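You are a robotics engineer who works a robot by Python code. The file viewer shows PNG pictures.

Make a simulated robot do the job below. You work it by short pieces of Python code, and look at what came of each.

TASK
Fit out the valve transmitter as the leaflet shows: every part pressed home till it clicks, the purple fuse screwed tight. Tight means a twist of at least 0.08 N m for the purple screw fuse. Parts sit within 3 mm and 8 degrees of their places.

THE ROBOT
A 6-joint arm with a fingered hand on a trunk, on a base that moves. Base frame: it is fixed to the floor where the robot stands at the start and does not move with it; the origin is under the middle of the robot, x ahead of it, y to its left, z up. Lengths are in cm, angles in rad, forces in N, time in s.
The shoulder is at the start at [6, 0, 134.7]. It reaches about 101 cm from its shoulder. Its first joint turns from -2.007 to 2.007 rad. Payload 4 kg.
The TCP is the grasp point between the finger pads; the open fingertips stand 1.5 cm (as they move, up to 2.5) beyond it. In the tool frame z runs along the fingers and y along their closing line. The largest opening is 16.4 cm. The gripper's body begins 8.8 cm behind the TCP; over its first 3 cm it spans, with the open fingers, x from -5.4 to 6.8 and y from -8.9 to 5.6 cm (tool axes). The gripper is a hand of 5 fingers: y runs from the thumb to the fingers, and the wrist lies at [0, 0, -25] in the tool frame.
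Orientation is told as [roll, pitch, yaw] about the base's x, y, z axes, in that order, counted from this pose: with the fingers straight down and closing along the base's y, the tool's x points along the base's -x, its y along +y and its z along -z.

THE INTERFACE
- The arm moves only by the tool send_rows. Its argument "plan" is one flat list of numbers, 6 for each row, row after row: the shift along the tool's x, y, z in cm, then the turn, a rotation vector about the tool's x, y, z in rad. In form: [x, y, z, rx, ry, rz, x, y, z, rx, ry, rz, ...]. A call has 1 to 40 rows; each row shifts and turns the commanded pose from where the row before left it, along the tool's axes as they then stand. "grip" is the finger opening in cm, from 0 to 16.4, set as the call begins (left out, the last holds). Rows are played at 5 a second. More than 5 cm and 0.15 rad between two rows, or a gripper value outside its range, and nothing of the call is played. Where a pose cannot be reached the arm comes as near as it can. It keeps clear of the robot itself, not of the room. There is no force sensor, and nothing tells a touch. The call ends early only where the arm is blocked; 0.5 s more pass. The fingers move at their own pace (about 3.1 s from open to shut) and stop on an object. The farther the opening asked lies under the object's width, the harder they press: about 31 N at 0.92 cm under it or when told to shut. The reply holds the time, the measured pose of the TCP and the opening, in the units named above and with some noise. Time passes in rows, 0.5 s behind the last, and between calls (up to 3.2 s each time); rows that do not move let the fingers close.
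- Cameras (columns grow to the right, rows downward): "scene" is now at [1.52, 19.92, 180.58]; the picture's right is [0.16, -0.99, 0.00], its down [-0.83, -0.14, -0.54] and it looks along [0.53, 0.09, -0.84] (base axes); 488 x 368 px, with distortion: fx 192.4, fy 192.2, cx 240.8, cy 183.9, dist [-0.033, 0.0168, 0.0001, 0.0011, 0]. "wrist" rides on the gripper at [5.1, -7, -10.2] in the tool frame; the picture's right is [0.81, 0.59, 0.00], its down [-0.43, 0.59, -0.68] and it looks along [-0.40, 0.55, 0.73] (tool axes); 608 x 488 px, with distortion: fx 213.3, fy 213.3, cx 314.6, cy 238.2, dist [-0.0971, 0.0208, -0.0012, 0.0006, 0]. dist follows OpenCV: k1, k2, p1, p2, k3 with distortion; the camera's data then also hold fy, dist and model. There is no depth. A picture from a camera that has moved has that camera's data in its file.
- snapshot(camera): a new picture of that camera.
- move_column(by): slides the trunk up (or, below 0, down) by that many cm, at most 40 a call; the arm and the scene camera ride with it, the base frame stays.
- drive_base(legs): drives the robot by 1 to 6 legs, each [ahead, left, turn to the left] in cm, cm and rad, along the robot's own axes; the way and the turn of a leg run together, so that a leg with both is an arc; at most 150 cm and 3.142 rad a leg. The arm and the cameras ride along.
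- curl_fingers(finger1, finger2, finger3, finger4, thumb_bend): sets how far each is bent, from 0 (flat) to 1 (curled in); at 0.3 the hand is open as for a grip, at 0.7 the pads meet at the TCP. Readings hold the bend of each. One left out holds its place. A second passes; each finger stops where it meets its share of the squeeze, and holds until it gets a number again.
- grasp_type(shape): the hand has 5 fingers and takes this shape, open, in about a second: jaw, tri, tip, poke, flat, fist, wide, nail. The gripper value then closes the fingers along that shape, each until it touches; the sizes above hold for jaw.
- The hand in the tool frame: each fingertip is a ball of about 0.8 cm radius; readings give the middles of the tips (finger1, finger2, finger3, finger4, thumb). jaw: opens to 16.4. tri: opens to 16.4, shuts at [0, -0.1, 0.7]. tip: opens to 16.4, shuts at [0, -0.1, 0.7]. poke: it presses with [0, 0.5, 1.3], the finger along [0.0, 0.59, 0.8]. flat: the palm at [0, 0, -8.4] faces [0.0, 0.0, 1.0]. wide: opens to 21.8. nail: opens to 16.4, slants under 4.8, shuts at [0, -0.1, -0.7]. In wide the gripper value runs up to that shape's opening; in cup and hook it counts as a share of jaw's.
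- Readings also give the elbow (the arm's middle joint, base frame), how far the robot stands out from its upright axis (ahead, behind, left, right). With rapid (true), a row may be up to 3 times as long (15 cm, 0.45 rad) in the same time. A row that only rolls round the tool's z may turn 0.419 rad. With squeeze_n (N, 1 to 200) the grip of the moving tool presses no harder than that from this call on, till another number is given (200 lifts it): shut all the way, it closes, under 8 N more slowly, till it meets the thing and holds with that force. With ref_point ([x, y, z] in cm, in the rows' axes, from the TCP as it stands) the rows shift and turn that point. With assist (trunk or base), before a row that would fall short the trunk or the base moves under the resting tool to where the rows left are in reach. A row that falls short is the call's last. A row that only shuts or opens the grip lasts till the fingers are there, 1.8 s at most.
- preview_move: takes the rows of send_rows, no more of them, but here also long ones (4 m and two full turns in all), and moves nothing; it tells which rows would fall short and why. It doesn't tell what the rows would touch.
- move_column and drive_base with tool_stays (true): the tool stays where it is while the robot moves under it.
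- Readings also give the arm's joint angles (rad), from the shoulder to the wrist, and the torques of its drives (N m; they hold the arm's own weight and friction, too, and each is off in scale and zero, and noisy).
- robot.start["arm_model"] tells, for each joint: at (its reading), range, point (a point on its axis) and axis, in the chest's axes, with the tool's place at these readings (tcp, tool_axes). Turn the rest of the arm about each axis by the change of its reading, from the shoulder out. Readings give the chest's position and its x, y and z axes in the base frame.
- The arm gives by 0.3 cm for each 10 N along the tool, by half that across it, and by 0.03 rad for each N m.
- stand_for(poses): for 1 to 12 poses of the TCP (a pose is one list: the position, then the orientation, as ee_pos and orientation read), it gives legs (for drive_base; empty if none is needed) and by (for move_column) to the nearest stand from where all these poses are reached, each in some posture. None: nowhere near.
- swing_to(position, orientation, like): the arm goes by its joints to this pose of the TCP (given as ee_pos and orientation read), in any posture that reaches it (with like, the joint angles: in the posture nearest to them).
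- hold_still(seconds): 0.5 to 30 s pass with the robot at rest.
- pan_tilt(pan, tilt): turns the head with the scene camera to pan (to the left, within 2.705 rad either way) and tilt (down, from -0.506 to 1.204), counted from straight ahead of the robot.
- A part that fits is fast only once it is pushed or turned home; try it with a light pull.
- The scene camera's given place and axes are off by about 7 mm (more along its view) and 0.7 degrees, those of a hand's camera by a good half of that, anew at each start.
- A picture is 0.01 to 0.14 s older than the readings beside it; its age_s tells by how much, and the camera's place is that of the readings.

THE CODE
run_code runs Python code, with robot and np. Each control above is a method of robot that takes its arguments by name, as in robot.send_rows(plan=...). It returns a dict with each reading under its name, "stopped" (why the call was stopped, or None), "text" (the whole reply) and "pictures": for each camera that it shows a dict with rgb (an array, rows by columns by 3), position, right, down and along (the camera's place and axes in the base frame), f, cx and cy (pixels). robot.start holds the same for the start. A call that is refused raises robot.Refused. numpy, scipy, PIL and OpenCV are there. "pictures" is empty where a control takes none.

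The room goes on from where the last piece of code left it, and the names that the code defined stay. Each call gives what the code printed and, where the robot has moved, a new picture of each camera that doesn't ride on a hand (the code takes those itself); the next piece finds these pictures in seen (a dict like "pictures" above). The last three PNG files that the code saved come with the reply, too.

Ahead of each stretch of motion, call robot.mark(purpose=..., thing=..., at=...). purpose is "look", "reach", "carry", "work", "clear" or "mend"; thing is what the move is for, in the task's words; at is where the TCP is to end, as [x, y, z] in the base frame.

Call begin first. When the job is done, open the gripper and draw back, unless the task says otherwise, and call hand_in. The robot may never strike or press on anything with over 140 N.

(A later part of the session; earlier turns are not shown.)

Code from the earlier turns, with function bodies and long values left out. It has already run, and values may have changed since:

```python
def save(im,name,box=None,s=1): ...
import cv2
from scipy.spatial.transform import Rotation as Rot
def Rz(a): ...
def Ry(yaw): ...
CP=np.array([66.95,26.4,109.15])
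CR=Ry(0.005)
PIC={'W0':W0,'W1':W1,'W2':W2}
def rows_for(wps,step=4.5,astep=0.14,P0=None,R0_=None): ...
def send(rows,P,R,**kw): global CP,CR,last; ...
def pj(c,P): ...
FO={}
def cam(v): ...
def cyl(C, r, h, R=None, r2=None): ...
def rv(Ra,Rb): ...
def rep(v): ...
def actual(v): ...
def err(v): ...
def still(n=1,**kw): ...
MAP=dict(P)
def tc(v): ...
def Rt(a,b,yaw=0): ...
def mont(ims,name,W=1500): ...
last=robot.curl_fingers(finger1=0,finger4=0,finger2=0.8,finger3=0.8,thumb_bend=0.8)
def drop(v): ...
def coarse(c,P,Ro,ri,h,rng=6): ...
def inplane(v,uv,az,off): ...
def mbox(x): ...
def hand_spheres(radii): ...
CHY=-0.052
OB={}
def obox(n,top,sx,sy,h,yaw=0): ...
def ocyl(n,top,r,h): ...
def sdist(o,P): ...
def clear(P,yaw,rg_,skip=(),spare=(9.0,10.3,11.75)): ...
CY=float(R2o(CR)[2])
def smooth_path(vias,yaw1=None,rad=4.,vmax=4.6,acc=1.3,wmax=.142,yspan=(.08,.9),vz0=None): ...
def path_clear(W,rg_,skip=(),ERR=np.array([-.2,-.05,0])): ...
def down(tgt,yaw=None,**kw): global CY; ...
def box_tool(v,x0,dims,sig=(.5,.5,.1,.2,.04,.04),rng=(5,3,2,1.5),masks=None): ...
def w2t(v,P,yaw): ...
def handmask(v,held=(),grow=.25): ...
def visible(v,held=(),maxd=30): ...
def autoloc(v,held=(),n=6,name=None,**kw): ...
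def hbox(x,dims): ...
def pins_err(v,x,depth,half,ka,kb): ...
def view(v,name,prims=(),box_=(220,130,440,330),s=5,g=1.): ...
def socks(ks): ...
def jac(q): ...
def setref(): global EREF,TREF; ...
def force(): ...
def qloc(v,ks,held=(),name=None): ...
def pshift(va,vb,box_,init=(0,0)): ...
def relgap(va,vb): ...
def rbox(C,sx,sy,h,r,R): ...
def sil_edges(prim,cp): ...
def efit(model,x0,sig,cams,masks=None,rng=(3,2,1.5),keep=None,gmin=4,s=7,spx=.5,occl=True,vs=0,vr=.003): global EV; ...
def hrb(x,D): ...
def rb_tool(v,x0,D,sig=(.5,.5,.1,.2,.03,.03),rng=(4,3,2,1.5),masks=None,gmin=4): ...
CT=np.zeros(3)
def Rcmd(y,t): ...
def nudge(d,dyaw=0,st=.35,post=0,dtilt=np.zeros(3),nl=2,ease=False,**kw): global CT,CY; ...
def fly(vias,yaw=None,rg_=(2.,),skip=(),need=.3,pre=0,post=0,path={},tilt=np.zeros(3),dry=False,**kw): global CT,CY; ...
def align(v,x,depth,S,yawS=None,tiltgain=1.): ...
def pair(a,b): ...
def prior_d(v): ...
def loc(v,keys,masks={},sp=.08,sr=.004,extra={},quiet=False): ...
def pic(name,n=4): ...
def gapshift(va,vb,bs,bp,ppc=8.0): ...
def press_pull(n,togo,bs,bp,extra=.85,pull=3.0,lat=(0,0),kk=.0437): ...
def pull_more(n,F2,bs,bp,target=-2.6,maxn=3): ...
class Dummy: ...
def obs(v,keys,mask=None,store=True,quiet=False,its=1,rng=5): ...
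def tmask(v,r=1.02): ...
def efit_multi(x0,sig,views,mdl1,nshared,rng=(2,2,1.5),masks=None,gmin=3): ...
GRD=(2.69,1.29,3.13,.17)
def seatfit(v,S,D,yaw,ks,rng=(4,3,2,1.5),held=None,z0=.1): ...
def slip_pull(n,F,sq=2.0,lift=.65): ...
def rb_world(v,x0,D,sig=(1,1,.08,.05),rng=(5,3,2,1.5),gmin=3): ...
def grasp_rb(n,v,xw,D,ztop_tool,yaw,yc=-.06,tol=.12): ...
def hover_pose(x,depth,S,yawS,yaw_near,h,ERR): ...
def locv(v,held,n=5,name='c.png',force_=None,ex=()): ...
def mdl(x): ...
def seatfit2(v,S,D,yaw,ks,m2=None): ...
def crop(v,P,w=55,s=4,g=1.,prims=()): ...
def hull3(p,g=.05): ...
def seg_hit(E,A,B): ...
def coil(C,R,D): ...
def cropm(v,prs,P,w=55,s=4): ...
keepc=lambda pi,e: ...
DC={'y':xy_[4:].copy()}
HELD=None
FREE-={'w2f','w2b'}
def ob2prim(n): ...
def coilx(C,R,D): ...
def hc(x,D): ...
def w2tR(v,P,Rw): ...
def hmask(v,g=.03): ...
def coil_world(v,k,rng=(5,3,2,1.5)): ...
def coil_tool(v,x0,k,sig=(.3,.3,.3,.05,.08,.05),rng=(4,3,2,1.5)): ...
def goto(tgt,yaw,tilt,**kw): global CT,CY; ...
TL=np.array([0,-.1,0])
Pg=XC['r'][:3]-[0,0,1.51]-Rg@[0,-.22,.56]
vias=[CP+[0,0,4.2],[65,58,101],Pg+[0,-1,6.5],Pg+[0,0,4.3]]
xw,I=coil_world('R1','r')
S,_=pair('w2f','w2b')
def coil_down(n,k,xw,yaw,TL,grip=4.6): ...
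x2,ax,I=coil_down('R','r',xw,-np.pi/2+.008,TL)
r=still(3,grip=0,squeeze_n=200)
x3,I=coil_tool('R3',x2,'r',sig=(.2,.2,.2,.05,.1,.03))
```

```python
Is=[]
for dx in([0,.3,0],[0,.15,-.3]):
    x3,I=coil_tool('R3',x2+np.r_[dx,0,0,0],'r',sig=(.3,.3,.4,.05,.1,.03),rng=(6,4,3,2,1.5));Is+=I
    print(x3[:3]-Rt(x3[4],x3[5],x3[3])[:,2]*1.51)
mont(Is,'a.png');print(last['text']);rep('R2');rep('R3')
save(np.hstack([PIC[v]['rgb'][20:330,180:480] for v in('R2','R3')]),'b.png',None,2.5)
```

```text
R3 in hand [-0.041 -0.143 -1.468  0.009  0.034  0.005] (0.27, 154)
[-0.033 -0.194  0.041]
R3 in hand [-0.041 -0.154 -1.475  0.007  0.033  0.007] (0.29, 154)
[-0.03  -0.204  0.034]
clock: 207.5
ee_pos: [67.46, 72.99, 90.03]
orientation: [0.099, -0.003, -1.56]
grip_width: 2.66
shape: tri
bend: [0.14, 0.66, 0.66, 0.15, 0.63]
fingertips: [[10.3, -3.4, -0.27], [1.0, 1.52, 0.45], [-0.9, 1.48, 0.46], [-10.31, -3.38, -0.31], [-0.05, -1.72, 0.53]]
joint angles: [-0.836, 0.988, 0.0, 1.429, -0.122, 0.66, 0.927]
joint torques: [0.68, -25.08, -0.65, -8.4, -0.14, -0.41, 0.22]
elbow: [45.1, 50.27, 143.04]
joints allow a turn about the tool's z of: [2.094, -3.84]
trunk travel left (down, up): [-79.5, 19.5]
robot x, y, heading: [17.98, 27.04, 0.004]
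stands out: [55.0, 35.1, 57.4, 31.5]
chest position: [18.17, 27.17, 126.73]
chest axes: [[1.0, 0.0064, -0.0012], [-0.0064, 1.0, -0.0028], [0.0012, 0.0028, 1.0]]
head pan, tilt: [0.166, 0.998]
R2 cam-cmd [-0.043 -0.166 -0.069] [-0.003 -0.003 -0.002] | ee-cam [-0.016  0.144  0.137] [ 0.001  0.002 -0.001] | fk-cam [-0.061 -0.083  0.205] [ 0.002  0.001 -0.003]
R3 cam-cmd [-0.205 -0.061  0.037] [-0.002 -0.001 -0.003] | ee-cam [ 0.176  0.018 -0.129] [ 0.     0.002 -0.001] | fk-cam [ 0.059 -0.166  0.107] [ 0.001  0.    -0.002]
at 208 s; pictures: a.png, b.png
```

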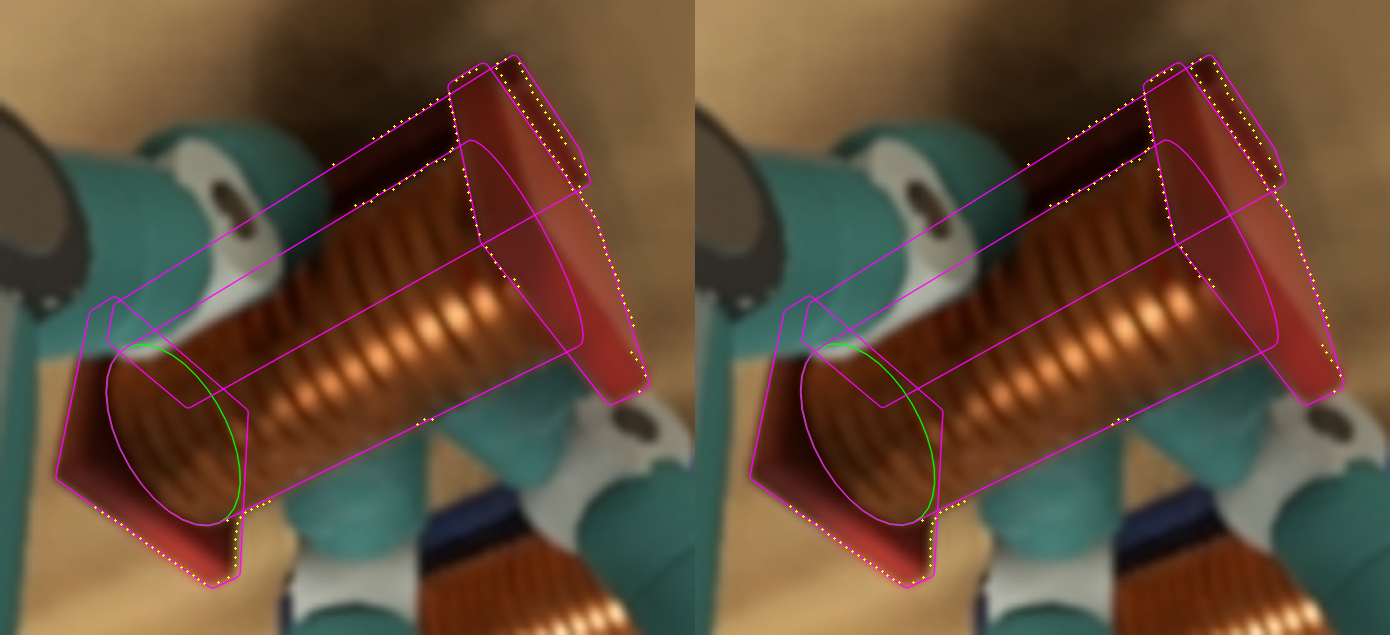

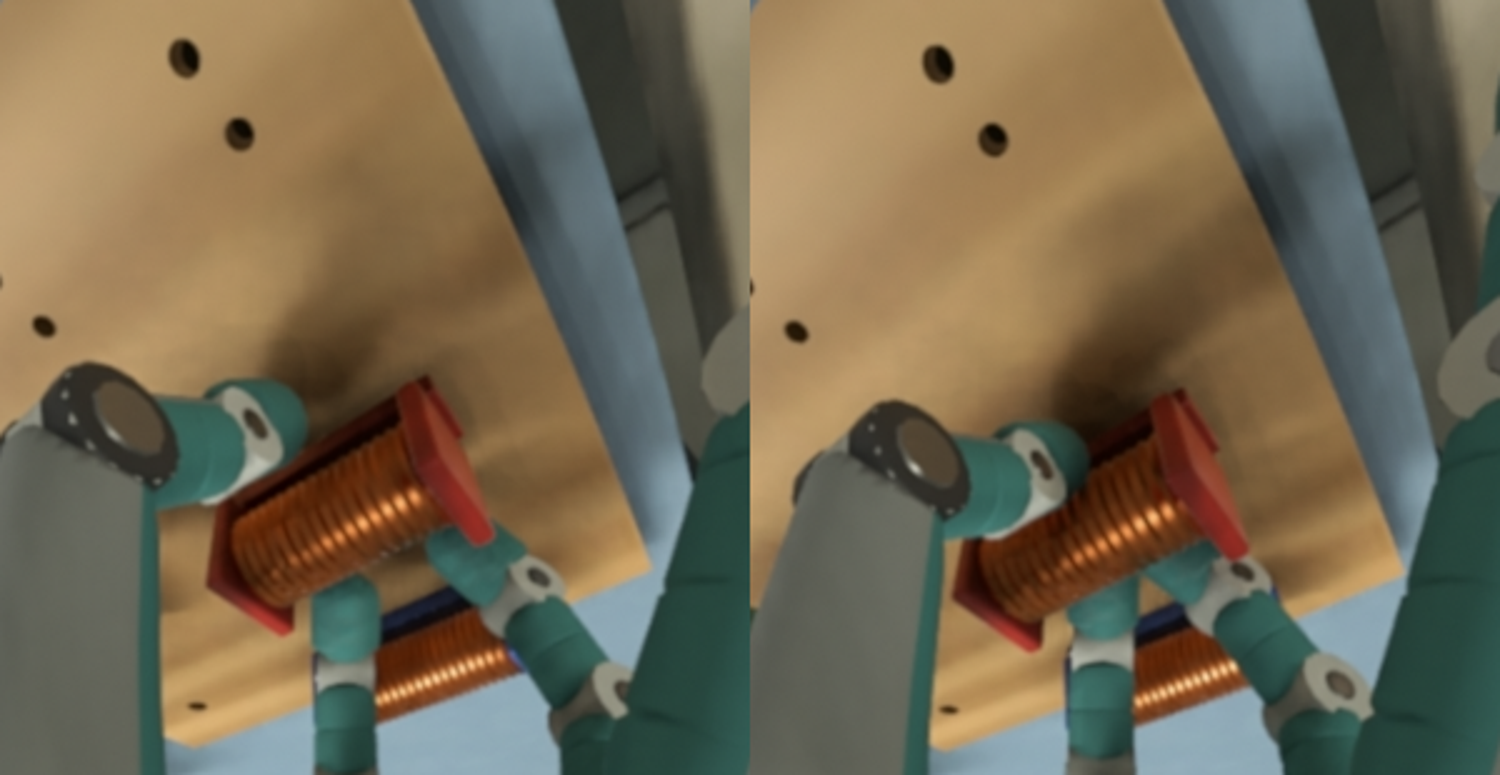

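```python
S,yS=pair('r1','r2');del OB['rcoil']
tgt,yw,tl=hover_pose(x3,3.84,S,CHY+np.pi/2,-np.pi/2+CHY,0,np.zeros(3));print(tgt,yw,tl)
for r_ in(1.8,2.2,2.7): print(r_,clear(tgt,Rcmd(yw,tl),(r_,)),clear(tgt+[0,0,.4],Rcmd(yw,tl),(r_,)))
c=tc('R3');T=np.array(PIC['R3']['r']['fingertips']);S_=hand_spheres(np.linalg.norm(T[:,:2],axis=1))[:-2]
I=cv2.resize(c['rgb'][120:380,170:520],None,fx=4,fy=4,interpolation=cv2.INTER_CUBIC)
for i,s_ in enumerate(S_):
    if i%7 in(0,3) or i%21==20:
        u=(pj(c,s_[:3])[0]-[170,120]+.5)*4;cv2.circle(I,(int(u[0]),int(u[1])),int(4*213*s_[3]/np.linalg.norm(s_[:3]-c['position'])),(255,0,255),1,cv2.LINE_AA)
for t in T:
    u=(pj(c,t)[0]-[170,120]+.5)*4;cv2.circle(I,(int(u[0]),int(u[1])),int(4*213*.8/np.linalg.norm(t-c['position'])),(255,255,0),1,cv2.LINE_AA)
save(I,'a.png')
```

```text
[71.037 41.462 95.361] -1.6300912026553216 [-0.006 -0.036  0.   ]
1.8 (0.02, 'trafo') (0.22, 'trafo')
2.2 (-0.12, 'trafo') (0.08, 'trafo')
2.7 (-0.29, 'trafo') (-0.14, 'trafo')
at 208 s; pictures: a.png
```

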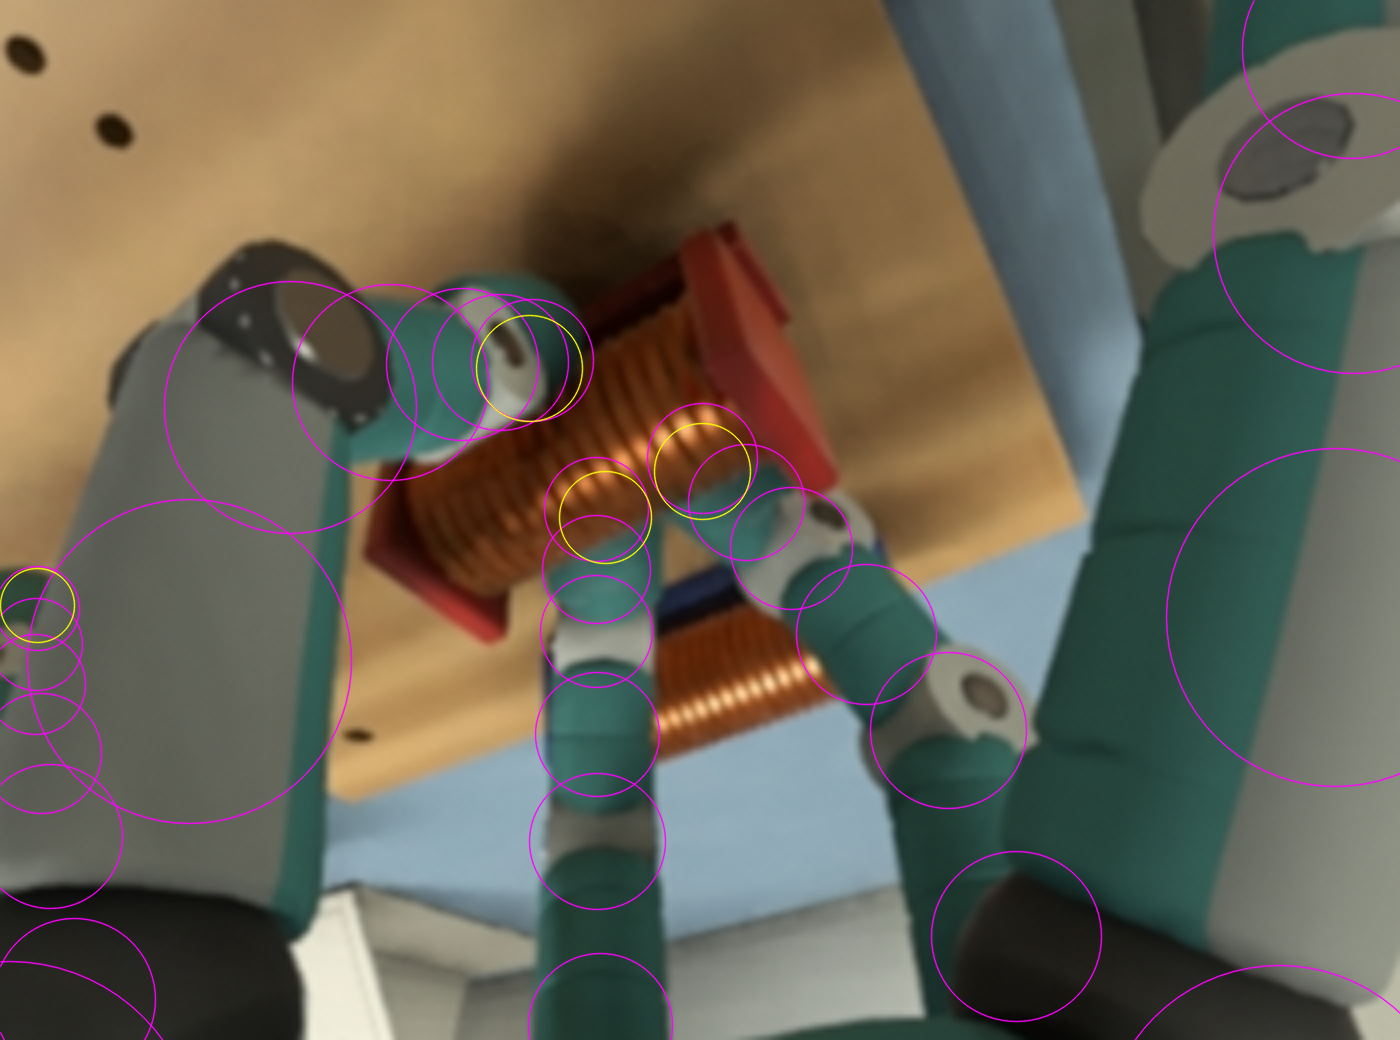

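```python
robot.mark(purpose='mend',thing='red coil',at=[float(a) for a in CP+[0,0,.4]])
still(1,grip=3.8);pic('R4')
x4,I=coil_tool('R4',x2,'r',sig=(.4,.4,.3,.03,.03,.01));ax=x4[:3]-Rt(x4[4],x4[5],x4[3])[:,2]*1.51;print(ax,last['fingertips']);mont(I,'a.png')
```

```text
t 209.0 cmd [67.489 73.033 90.121] err [-0.129 -0.083 -0.041] rot err [-0.002 -0.001 -0.003] grip 3.65 
R4 in hand [-0.059 -0.115 -1.102  0.005  0.097  0.018] (0.23, 176)
[-0.031 -0.261  0.401] [[10.78, -3.53, -0.62], [1.48, 2.06, 0.6], [-1.44, 2.11, 0.63], [-10.97, -3.43, -0.69], [0.09, -2.62, 0.61]]
at 209 s; pictures: scene, a.png
```

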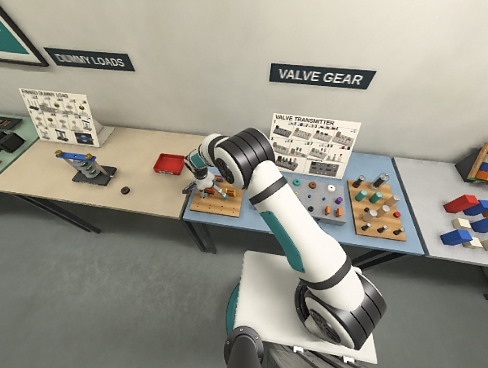

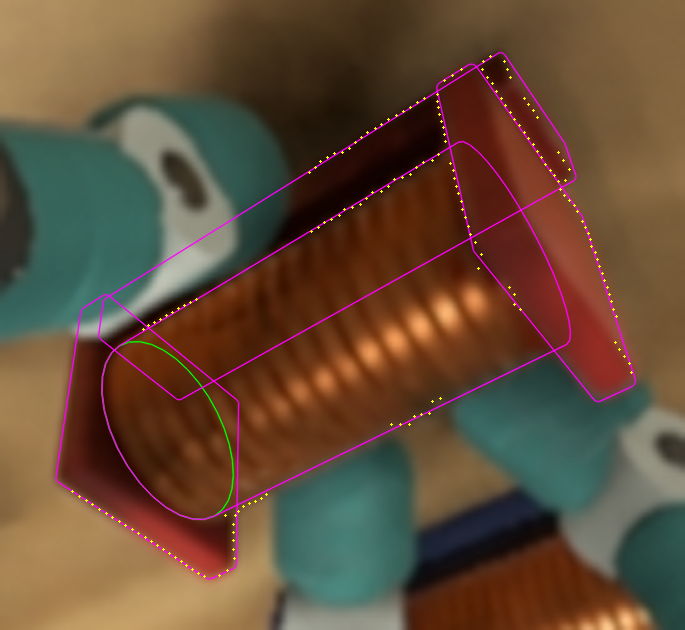

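```python
e_=ax-[0,-.21,.85];nudge(CR@e_,st=.5)
r=still(2,grip=0,squeeze_n=200);print(r['fingertips']);pic('R5')
x3,I=coil_tool('R5',x4-np.r_[e_,0,0,0],'r',sig=(.3,.3,.4,.05,.1,.03),rng=(6,4,3,2,1.5));mont(I,'a.png');print(x3[:3]-Rt(x3[4],x3[5],x3[3])[:,2]*1.51)
```

```text
t 209.9 cmd [67.393 73.001 90.563] err [-0.193 -0.061 -0.043] rot err [-0.002 -0.001 -0.003] grip 3.82 
t 211.6 cmd [67.393 73.001 90.563] err [-0.183 -0.041 -0.033] rot err [-0.002 -0.001 -0.003] grip 2.83 
[[9.98, -3.18, 0.01], [1.1, 1.76, 0.5], [-1.08, 1.76, 0.6], [-9.87, -3.2, -0.03], [-0.01, -1.79, 0.56]]
R5 in hand [-0.1    0.166 -0.753  0.006  0.148  0.008] (0.31, 152)
[-0.087 -0.057  0.74 ]
at 212 s; pictures: scene, a.png
```

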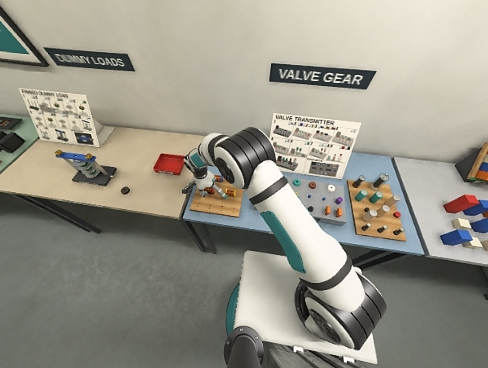

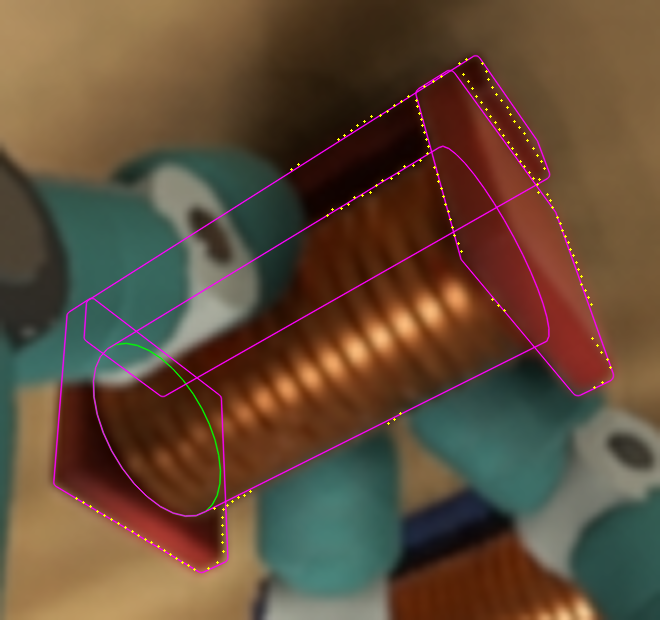

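```python
def held_coil(x,D):
    R=Rt(x[4],x[5],x[3]);L=D[0];P=[[a,b,c,.45] for a in np.linspace(-L/2+.35,L/2-.35,4) for b in(-1.05,1.05) for c in(-.4,-1.5,-2.6)]+[[a,0,-3.3,.7] for a in np.linspace(-L/2+.4,L/2-.4,5)]+[[a,0,-4.45,.2] for a in(-L/2+.55,L/2-.55)]
    P=np.array(P);P[:,:3]=P[:,:3]@R.T+x[:3];return P
def path_clear(W,rg_,skip=(),ERR=np.array([-.12,-.1,0]),T=None):
    best=(99,)
    for i,(P,y) in enumerate(W):
        R=Ry(y) if T is None else Rcmd(y,T[i]);d=clear(P+ERR,R,rg_,skip)
        if HELD is not None:
            Q=HELD[:,:3]@R.T+P+ERR
            for n,o in OB.items():
                if n not in skip: d=min(d,(round(float((sdist(o,Q)-HELD[:,3]).min()),2),'held-'+n))
        if d[0]<best[0]: best=(d[0],d[1],i)
    return best
def fly(vias,yaw=None,rg_=(2.,),skip=(),need=.3,pre=0,post=0,path={},tilt=np.zeros(3),dry=False,**kw):
    global CY,CT
    W=smooth_path(vias,yaw,**path);n=len(W);T=[CT+(tilt-CT)*np.clip((i/(n-1)-.25)/.5,0,1) for i in range(n)]
    cl=path_clear(W,rg_,skip,T=T);print('rows',len(W),'clearance',cl)
    if dry: return W
    assert cl[0]>=need,'too close'
    W=[(p,y,t) for (p,y),t in zip(W,T)];W=[(CP.copy(),CY,CT)]*pre+W+[W[-1]]*post
    while W:
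        part,W=W[:40],W[40:]
        rows,P,R=rows_for([(p,Rcmd(y,t),4.99) for p,y,t in part],astep=.1499);r=send(rows,P,R,**kw);CY=part[-1][1];CT=part[-1][2];kw={}
        assert not r['stopped']
    return r
HELD=held_coil(x3,DC['r'])
t0,yw,tl=hover_pose(x3,3.84,S,CHY+np.pi/2,-np.pi/2+CHY,0,np.zeros(3));print([clear(t0,Rcmd(yw,tl),(r_,)) for r_ in(2.3,2.7)])
tgt,yw,tl=hover_pose(x3,3.84,S,CHY+np.pi/2,-np.pi/2+CHY,1.6,np.array([-.12,-.12,0]));print(tgt,yw,tl)
vias=[CP+[0,0,6],[68.5,57,101.3],tgt+[-.3,3,3.8],tgt+[0,0,2],tgt]
W=fly(vias,yw,rg_=(2.3,),skip=['lboard'],tilt=tl,dry=True)
```

```text
[(0.51, 'p_w1'), (0.3, 'p_w1')]
[70.906 41.66  97.66 ] -1.6280138219762168 [-0.014 -0.15   0.   ]
rows 13 clearance (0.6, 'ycoil', 0)
at 212 s; pictures: none, as the robot has not moved
```

```python
robot.mark(purpose='carry',thing='red coil',at=[float(a) for a in tgt])
fly(vias,yw,rg_=(2.3,),skip=['lboard'],tilt=tl)
pic('R6');setref();x4,I=coil_tool('R6',x3,'r',sig=(.3,.3,.3,.05,.1,.03));mont(I,'a.png')
print(visible('R6',hc(x4,DC['r']),maxd=26));view('R6','b.png',socks([k for k in FREE if k[0] in 'ryk']+['t2']),(60,40,520,360),3);
```

```text
rows 13 clearance (0.6, 'ycoil', 0)
t 214.6 cmd [70.906 41.66  97.66 ] err [-0.286 -0.2   -0.05 ] rot err [-0.007  0.004 -0.002] grip 2.84 
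R6 in hand [-0.06   0.065 -0.836  0.025  0.144  0.014] (0.24, 152)
['k3', 'k2']
at 215 s; pictures: scene, a.png, b.png
```

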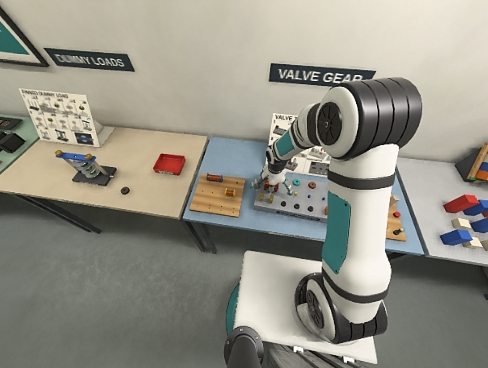

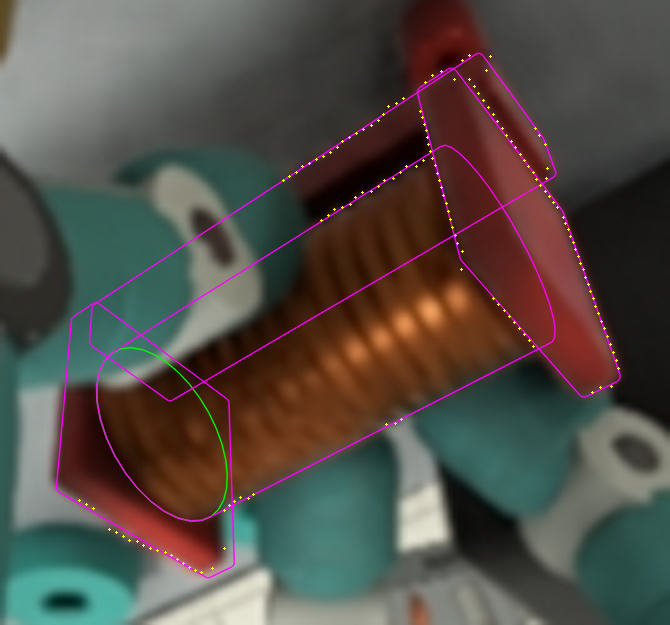

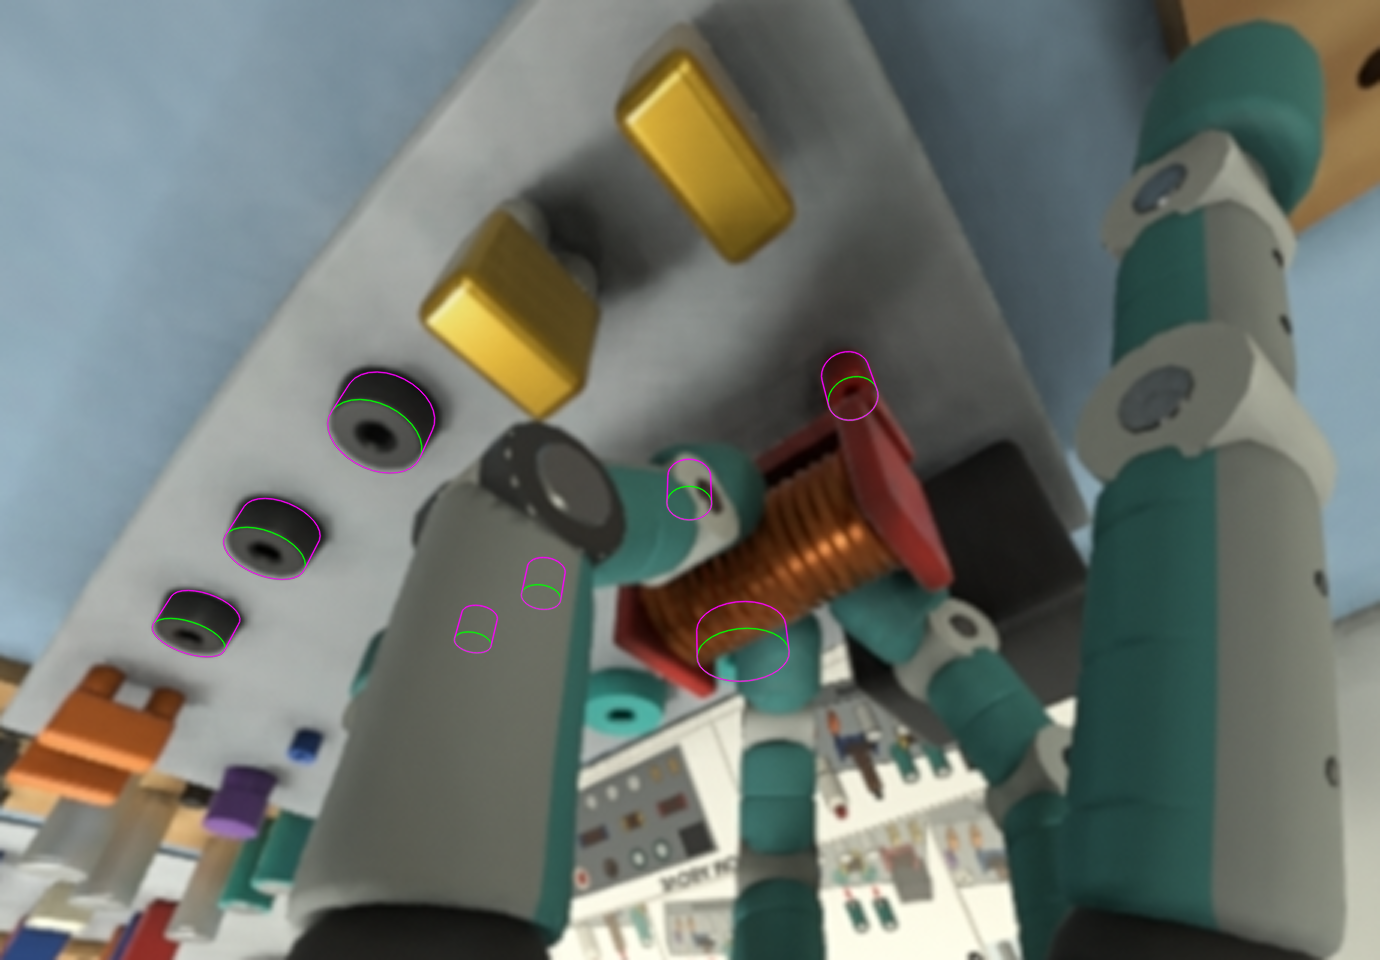

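```python
def coil(C,R,D):
    L,W,Hc,t,r,wb,hb,Lb=D[:8];za=D[8] if len(D)>8 else Hc/2;rr=D[9] if len(D)>9 else .07
    C=np.array(C);ey,ez=R[:,1],R[:,2];Rd=np.c_[R[:,2],R[:,0],R[:,1]]
    dr=cyl(C-ez*za+ey*(L/2-t),r,L-2*t,Rd)
    return [rbox(C-ez*Hc,wb,Lb,hb,rr,R),('sil',)+dr[1:],rbox(C+ey*(L-t)/2,W,t,Hc,rr,R),rbox(C-ey*(L-t)/2,W,t,Hc,rr,R)]
vs_=['Q1','Q2','R1','R2','R4'];ms=[hmask(v) for v in vs_]
x,e,I=efit3(lambda x:coil(x[:3],Rz(x[3]),x[4:]),np.r_[67.25,73,91.2,.008,DC['r'],1.51,.08],[.4,.4,.15,.03,.2,.1,.1,.05,.1,.1,.1,.2,.1,.04],[cam(v) for v in vs_],masks=ms,rng=(4,3,2,1.5,1.2),keep=keepc,vs=.15,s=5)
print(x,e);print(EV);mont(I,'a.png');xr_=x
```

```text
[67.233 72.959 91.143  0.007  6.374  2.887  2.986  0.587  1.319  1.69   0.906  6.683  1.456  0.107] (0.17, 938)
[[ 0.    -0.    -0.     0.046 -0.057 -0.105]
 [-0.001 -0.     0.    -0.001 -0.076  0.013]
 [-0.     0.    -0.    -0.083 -0.015  0.132]
 [-0.     0.     0.001 -0.008  0.081  0.059]
 [ 0.     0.    -0.     0.048  0.073 -0.042]]
at 215 s; pictures: a.png
```

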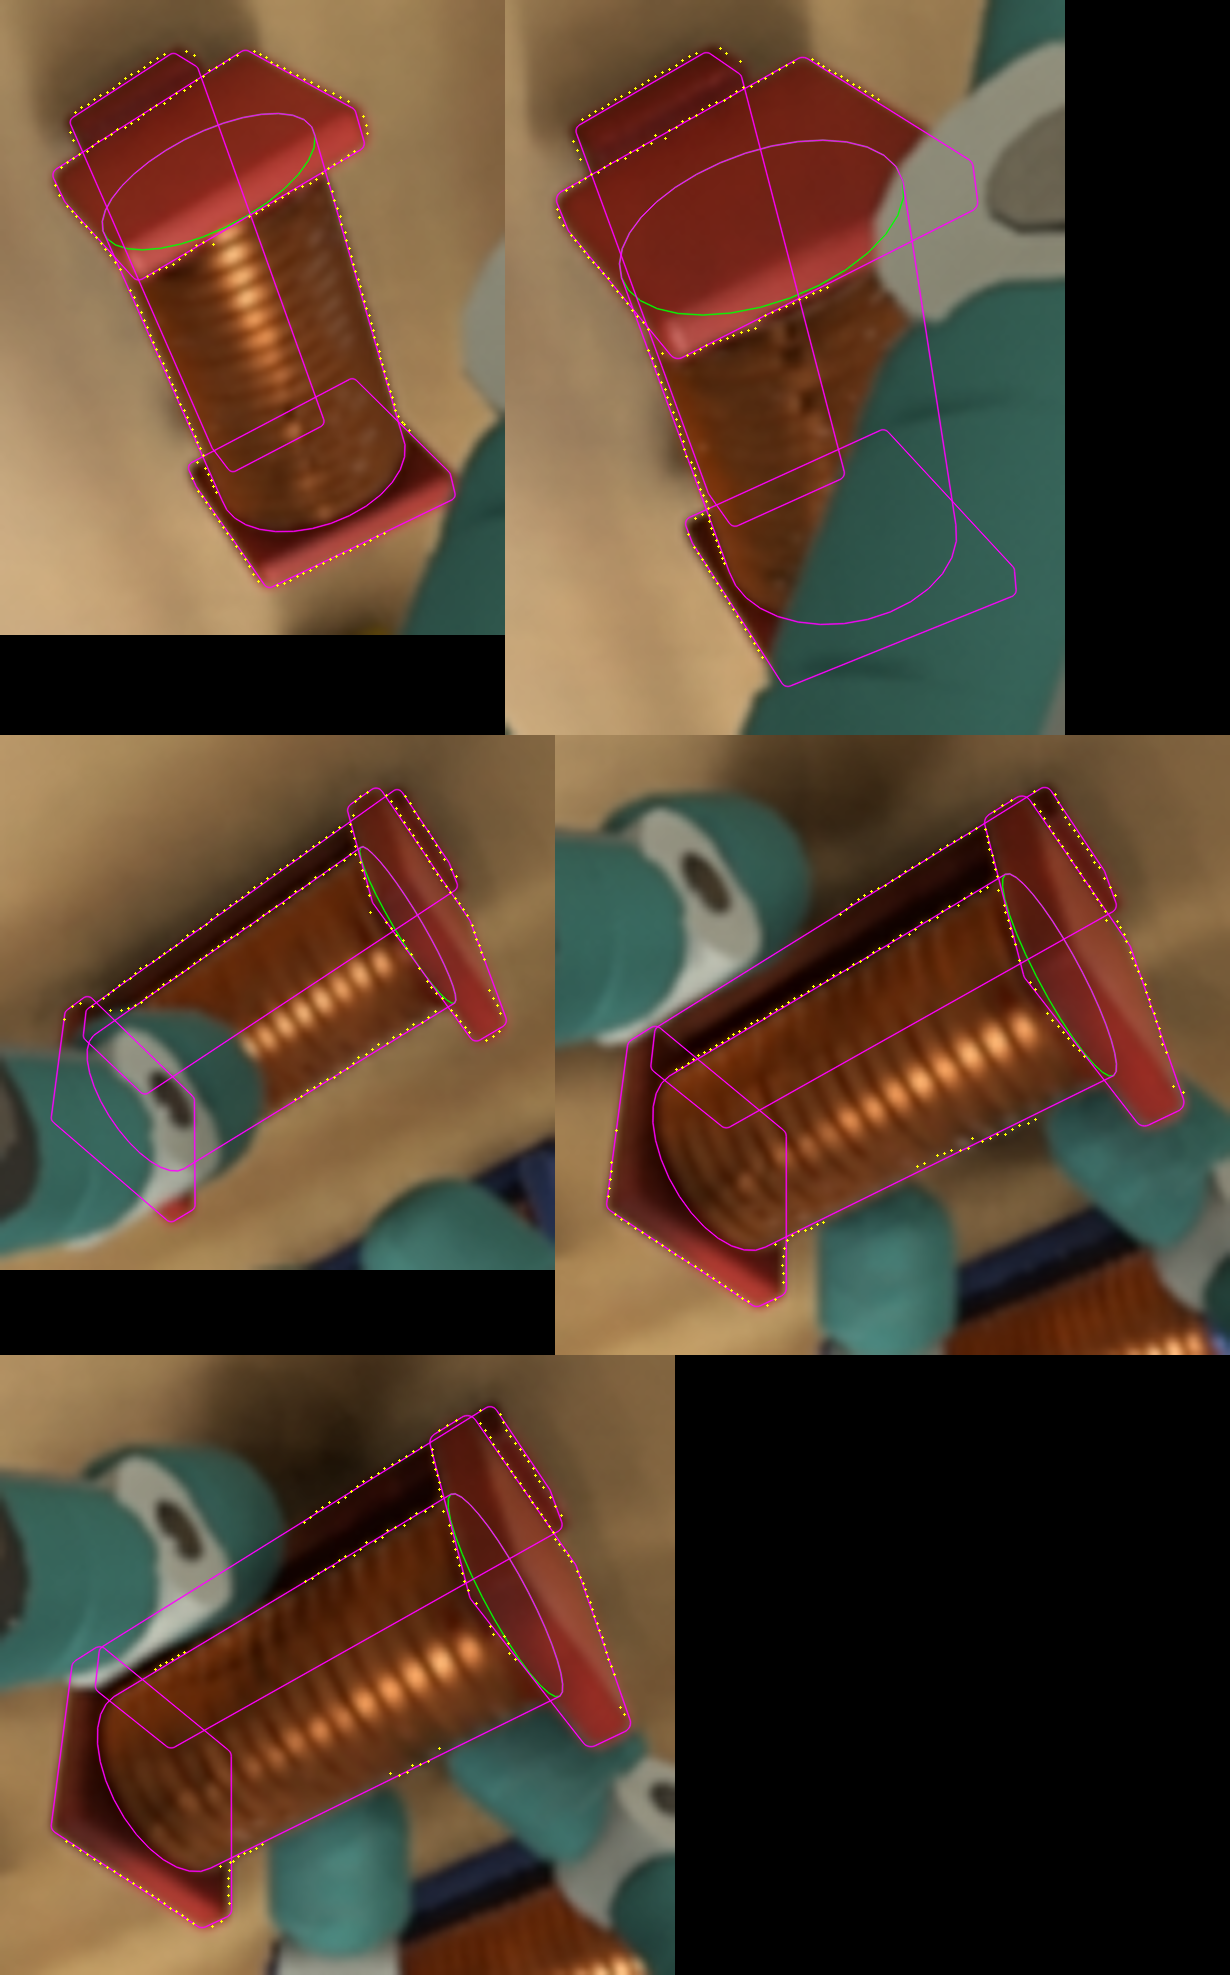

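```python
DC['r']=xr_[4:].copy()
for k in 'yb':
    dl=(3.61 if k=='y' else 6.76)-5.15;D=DC['r'].copy();D[0]+=dl;D[7]+=dl;DC[k]=D
x5,I0=coil_tool('R5',x3,'r',sig=(.3,.3,.3,.05,.1,.03),rng=(3,2,1.5,1.2))
x4,I=coil_tool('R6',x5,'r',sig=(.3,.3,.3,.05,.1,.03),rng=(3,2,1.5,1.2));mont(I0+I,'a.png')
hd=hc(x4,DC['r']);locv('R6',hd,force_=['k3','k2','k1','t1','b1'][:3])
for x_ in(x5,x4): d,dy,dt=align('R6',x_,3.89,S,CHY+np.pi/2)
view('R6','b.png',socks(['r2','t1','b1']),(150,140,380,310),6,g=1.5);print(MAP['r1'],MAP['r2'],len(FO['r1']),len(FO['r2']))
```

```text
R5 in hand [-0.087  0.151 -0.741 -0.003  0.151  0.003] (0.16, 146)
R6 in hand [-0.067  0.024 -0.786  0.007  0.13   0.009] (0.23, 149)
loc R6 ['k3', 'k2', 'k1'] [-0.001  0.    -0.001] [ 0.008 -0.067  0.007] prior [ 0.009 -0.044 -0.009] res px [ 0.1  0.  -0.2  0.   0.1 -0. ]
to go [ 0.151  0.079 -1.458] dyaw 0.0086 dtilt [ 0.008 -0.003  0.   ]
to go [ 0.267  0.049 -1.486] dyaw -0.0023 dtilt [ 0.003  0.017 -0.   ]
[70.712 38.868 92.99 ] [70.953 44.02  92.991] 13 37
at 215 s; pictures: a.png, c.png, b.png
```

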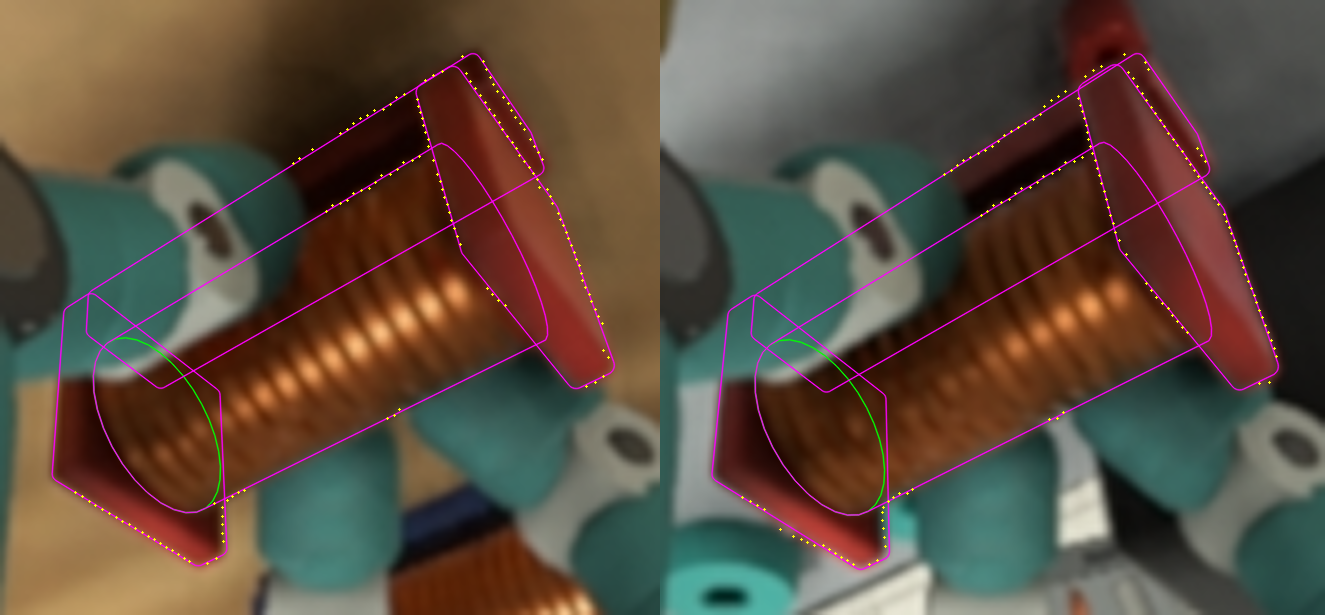

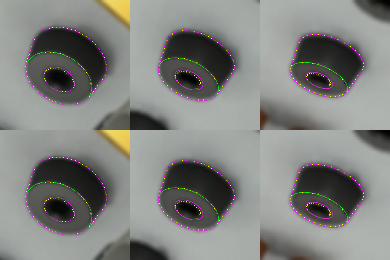

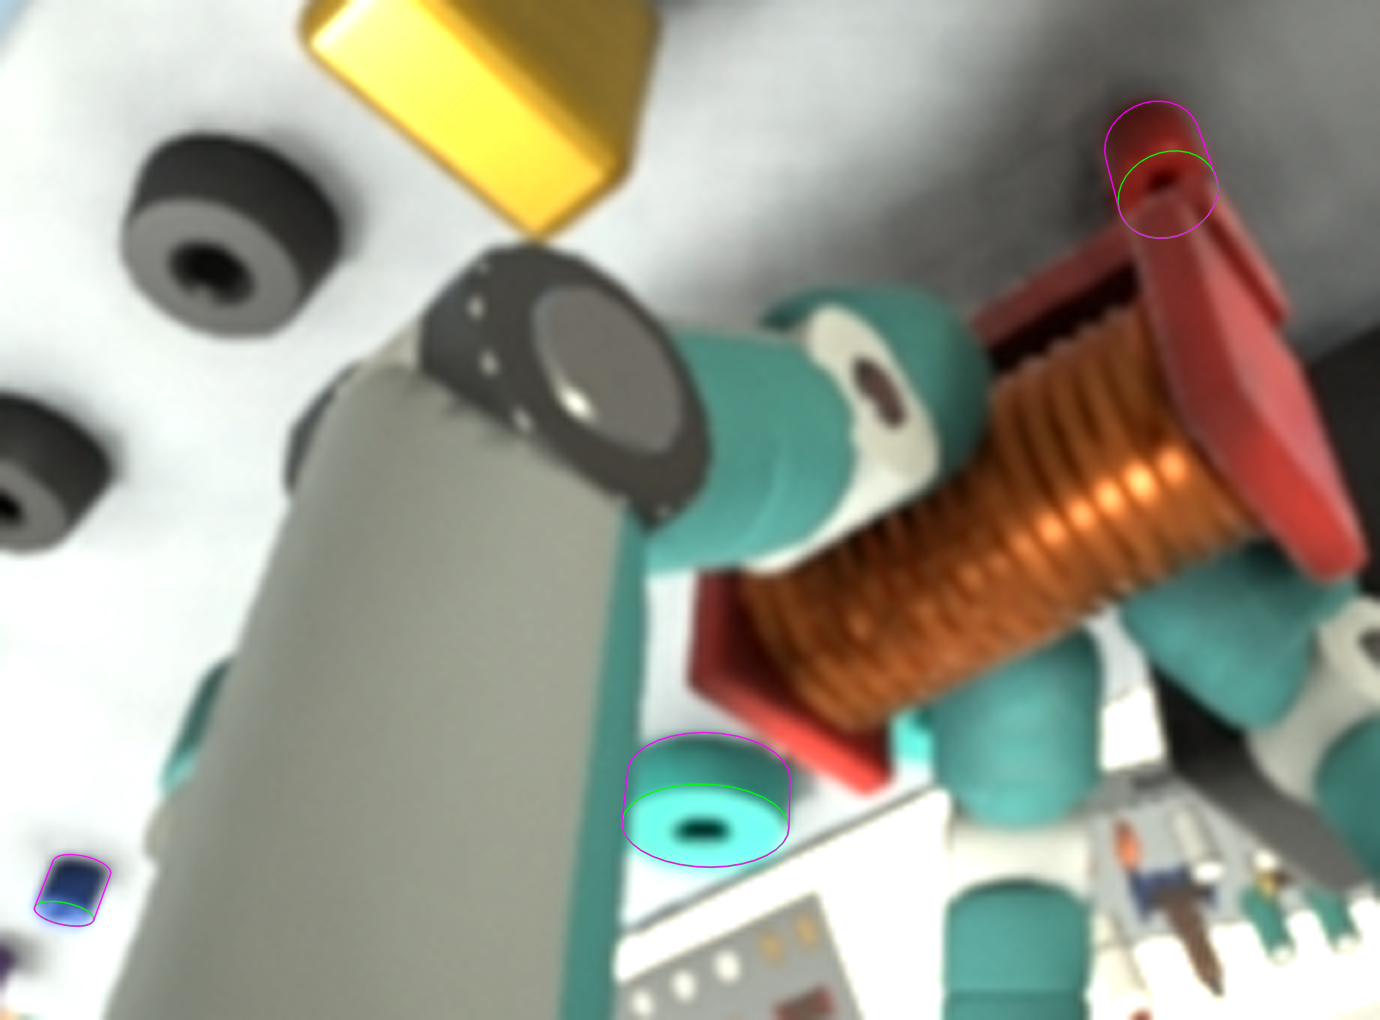

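```python
xm=.4*x5+.6*x4;d,dy,dt=align('R6',xm,3.89,S,CHY+np.pi/2,tiltgain=.5)
def seatc(v,k,ks,z0=.1,rng=(5,4,3,2,1.5)):
    D=DC[k];S,_=pair(k+'1',k+'2');H=D[2]+D[6];m=handmask(v,[],grow=-.08).astype(float);loc(v,ks,masks={k_:m for k_ in ks},quiet=True)
    def mdl(x):
        R=Rot.from_rotvec([x[4],x[5],0]).as_matrix();return coil(S+x[:3]+R@[0,0,H],R@Rz(x[3]),D)
    x,e,I=efit3(mdl,[0,0,z0,CHY,0,0],[.08,.08,.3,.03,.05,.08],[cam(v)],masks=[hmask(v)],rng=rng,keep=keepc,s=4)
    print(v,'foot',x[:3],'yaw',round(x[3]-CHY,3),'tilt',x[4:],e,'hand z',round(actual(v)[0][2],2));return x,I
robot.mark(purpose='work',thing='red coil',at=[float(a) for a in CP+d])
nudge(d+[0,0,.2],dy,dtilt=dt,ease=True);F=force();pic('R7');x7,I=seatc('R7','r',['k3','k2','k1'],.25);mont(I,'a.png')
```

```text
to go [ 0.206  0.069 -1.474] dyaw 0.0021 dtilt [ 0.003  0.005 -0.   ]
t 216.1 cmd [71.113 41.729 96.386] err [-0.113 -0.179 -0.076] rot err [-0.     0.006 -0.001] grip 2.8 
  force on hand [-2.1 -1.9  2.3] lag [ 0.174  0.021 -0.026] tq [0.03, -18.1, -0.32, -7.15, 0.19, -0.8, 0.29]
R7 foot [-0.038 -0.02   0.196] yaw -0.001 tilt [-0.009  0.013] (0.18, 161) hand z 96.34
at 216 s; pictures: scene, a.png
```

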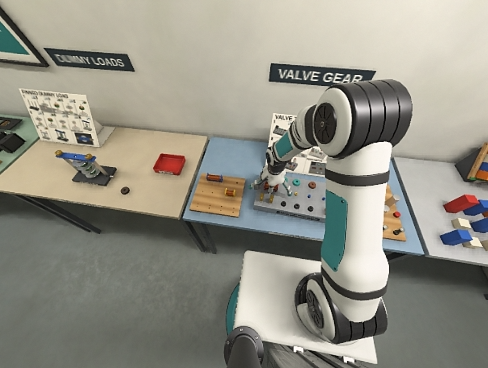

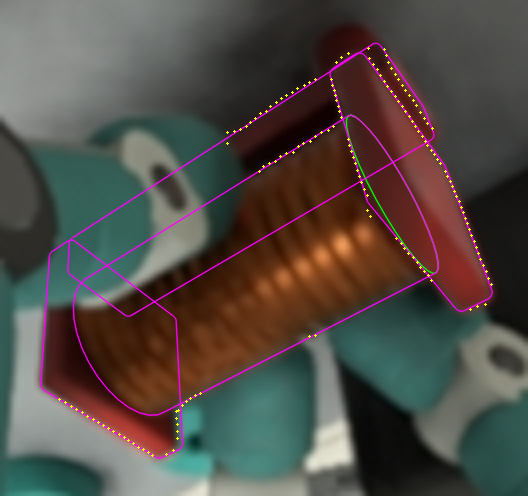

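```python
nudge([0,0,-1.3],st=.33,post=1);F=force();pic('R8');print(last['fingertips'])
x8,I=seatc('R8','r',['k3','k2','k1'],.0);xt,I2=coil_tool('R8',w2tR('R8',S+x8[:3]+[0,0,3.89],Rz(CHY+np.pi/2)),'r',sig=(.3,.3,.3,.05,.1,.03),rng=(3,2,1.5));mont(I+I2,'a.png')
```

```text
t 217.3 cmd [71.113 41.729 95.086] err [-0.153 -0.179  0.634] rot err [ 0.001  0.001 -0.004] grip 2.94 
  force on hand [-6.  -5.8 18.4] lag [0.134 0.021 0.684] tq [-2.03, -12.14, -0.24, -5.34, 0.3, -1.65, 0.39]
[[9.42, -3.18, 0.44], [1.01, 1.61, 0.49], [-0.98, 1.56, 0.34], [-8.79, -2.92, 0.44], [-0.03, -1.85, 0.53]]
R8 foot [-0.05  -0.039 -0.129] yaw 0.005 tilt [0.002 0.01 ] (0.2, 154) hand z 95.89
R8 in hand [-0.108 -0.012 -0.88   0.009  0.161  0.006] (0.2, 153)
at 217 s; pictures: scene, a.png
```

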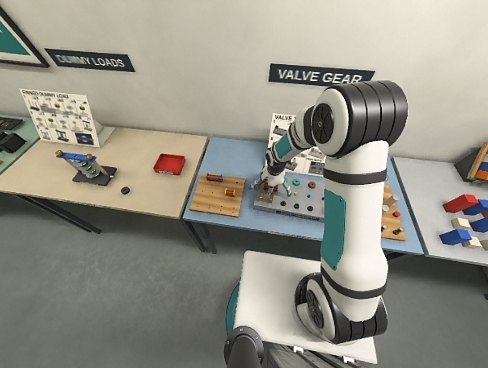

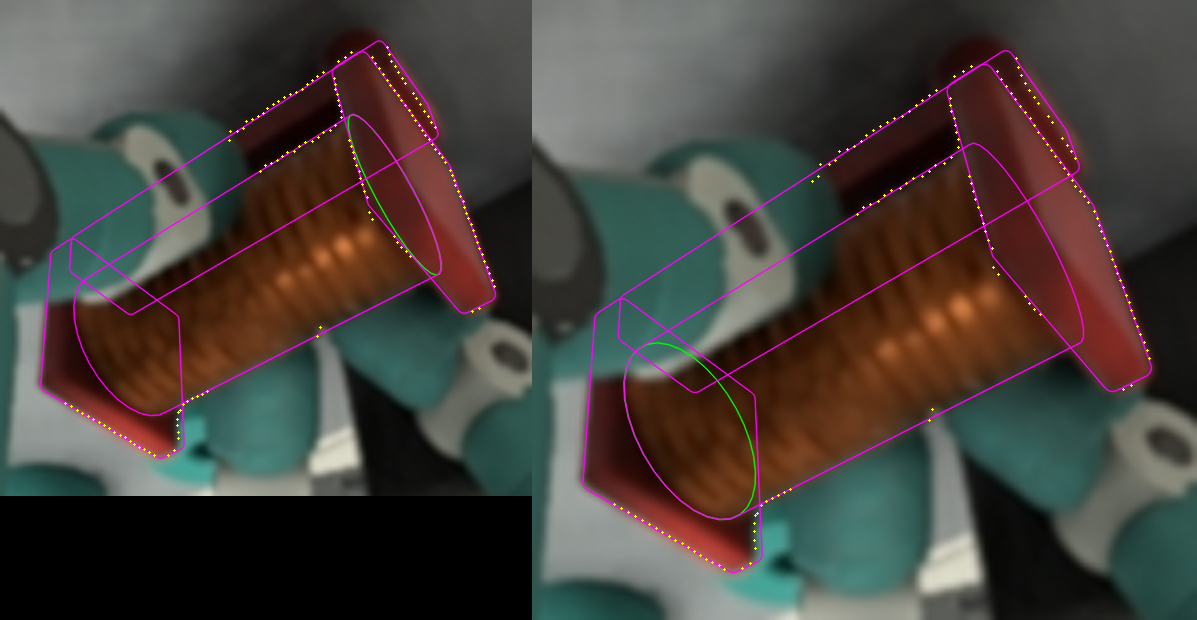

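```python
nudge([-.05,0,-.3],st=.33,post=1);F=force();pic('R9');x9,I0=seatc('R9','r',['k3','k2','k1'],-.1)
if F[2]>19:
    slip_pull('R10',F,sq=2.5)
    xa,I1=seatc('R10a','r',['k3','k2','k1'],-.1);xb,I2=seatc('R10b','r',['k3','k2','k1'],0);I0+=I1+I2
mont(I0,'a.png')
```

```text
t 217.8 cmd [71.063 41.729 94.786] err [-0.123 -0.199  0.834] rot err [ 0.002 -0.004 -0.001] grip 3.01 
  force on hand [-4.5 -5.6 23.2] lag [0.164 0.001 0.884] tq [-2.25, -9.57, -0.3, -2.96, 0.35, -1.16, 0.37]
R9 foot [-0.034 -0.075 -0.15 ] yaw 0.005 tilt [-0.     0.006] (0.17, 150) hand z 95.77
t 219.3 cmd [71.063 41.729 95.514] err [-0.043 -0.129  0.166] rot err [ 0.001  0.001 -0.003] grip 2.9 
  force on hand [-2.9 -1.8  5.5] lag [0.244 0.071 0.217] tq [-0.21, -17.23, 0.43, -6.28, 0.08, -0.93, 0.22]
t 220.4 cmd [71.063 41.729 96.164] err [-0.153 -0.149 -0.004] rot err [ 0.     0.003 -0.004] grip 2.78 
  force on hand [-0.8  0.1 -1.1] lag [0.134 0.051 0.047] tq [-0.09, -19.58, -0.31, -6.55, -0.12, -0.43, 0.21]
[[10.34, -3.26, -0.16], [1.06, 1.95, 0.57], [-1.1, 1.95, 0.55], [-10.33, -3.26, -0.29], [0.03, -2.14, 0.68]]
R10a foot [-0.025 -0.07  -0.134] yaw 0.005 tilt [-0.003  0.005] (0.17, 146) hand z 95.69
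R10b foot [-0.048 -0.01  -0.085] yaw 0.006 tilt [0.002 0.009] (0.17, 158) hand z 96.12
at 220 s; pictures: scene, a.png
```

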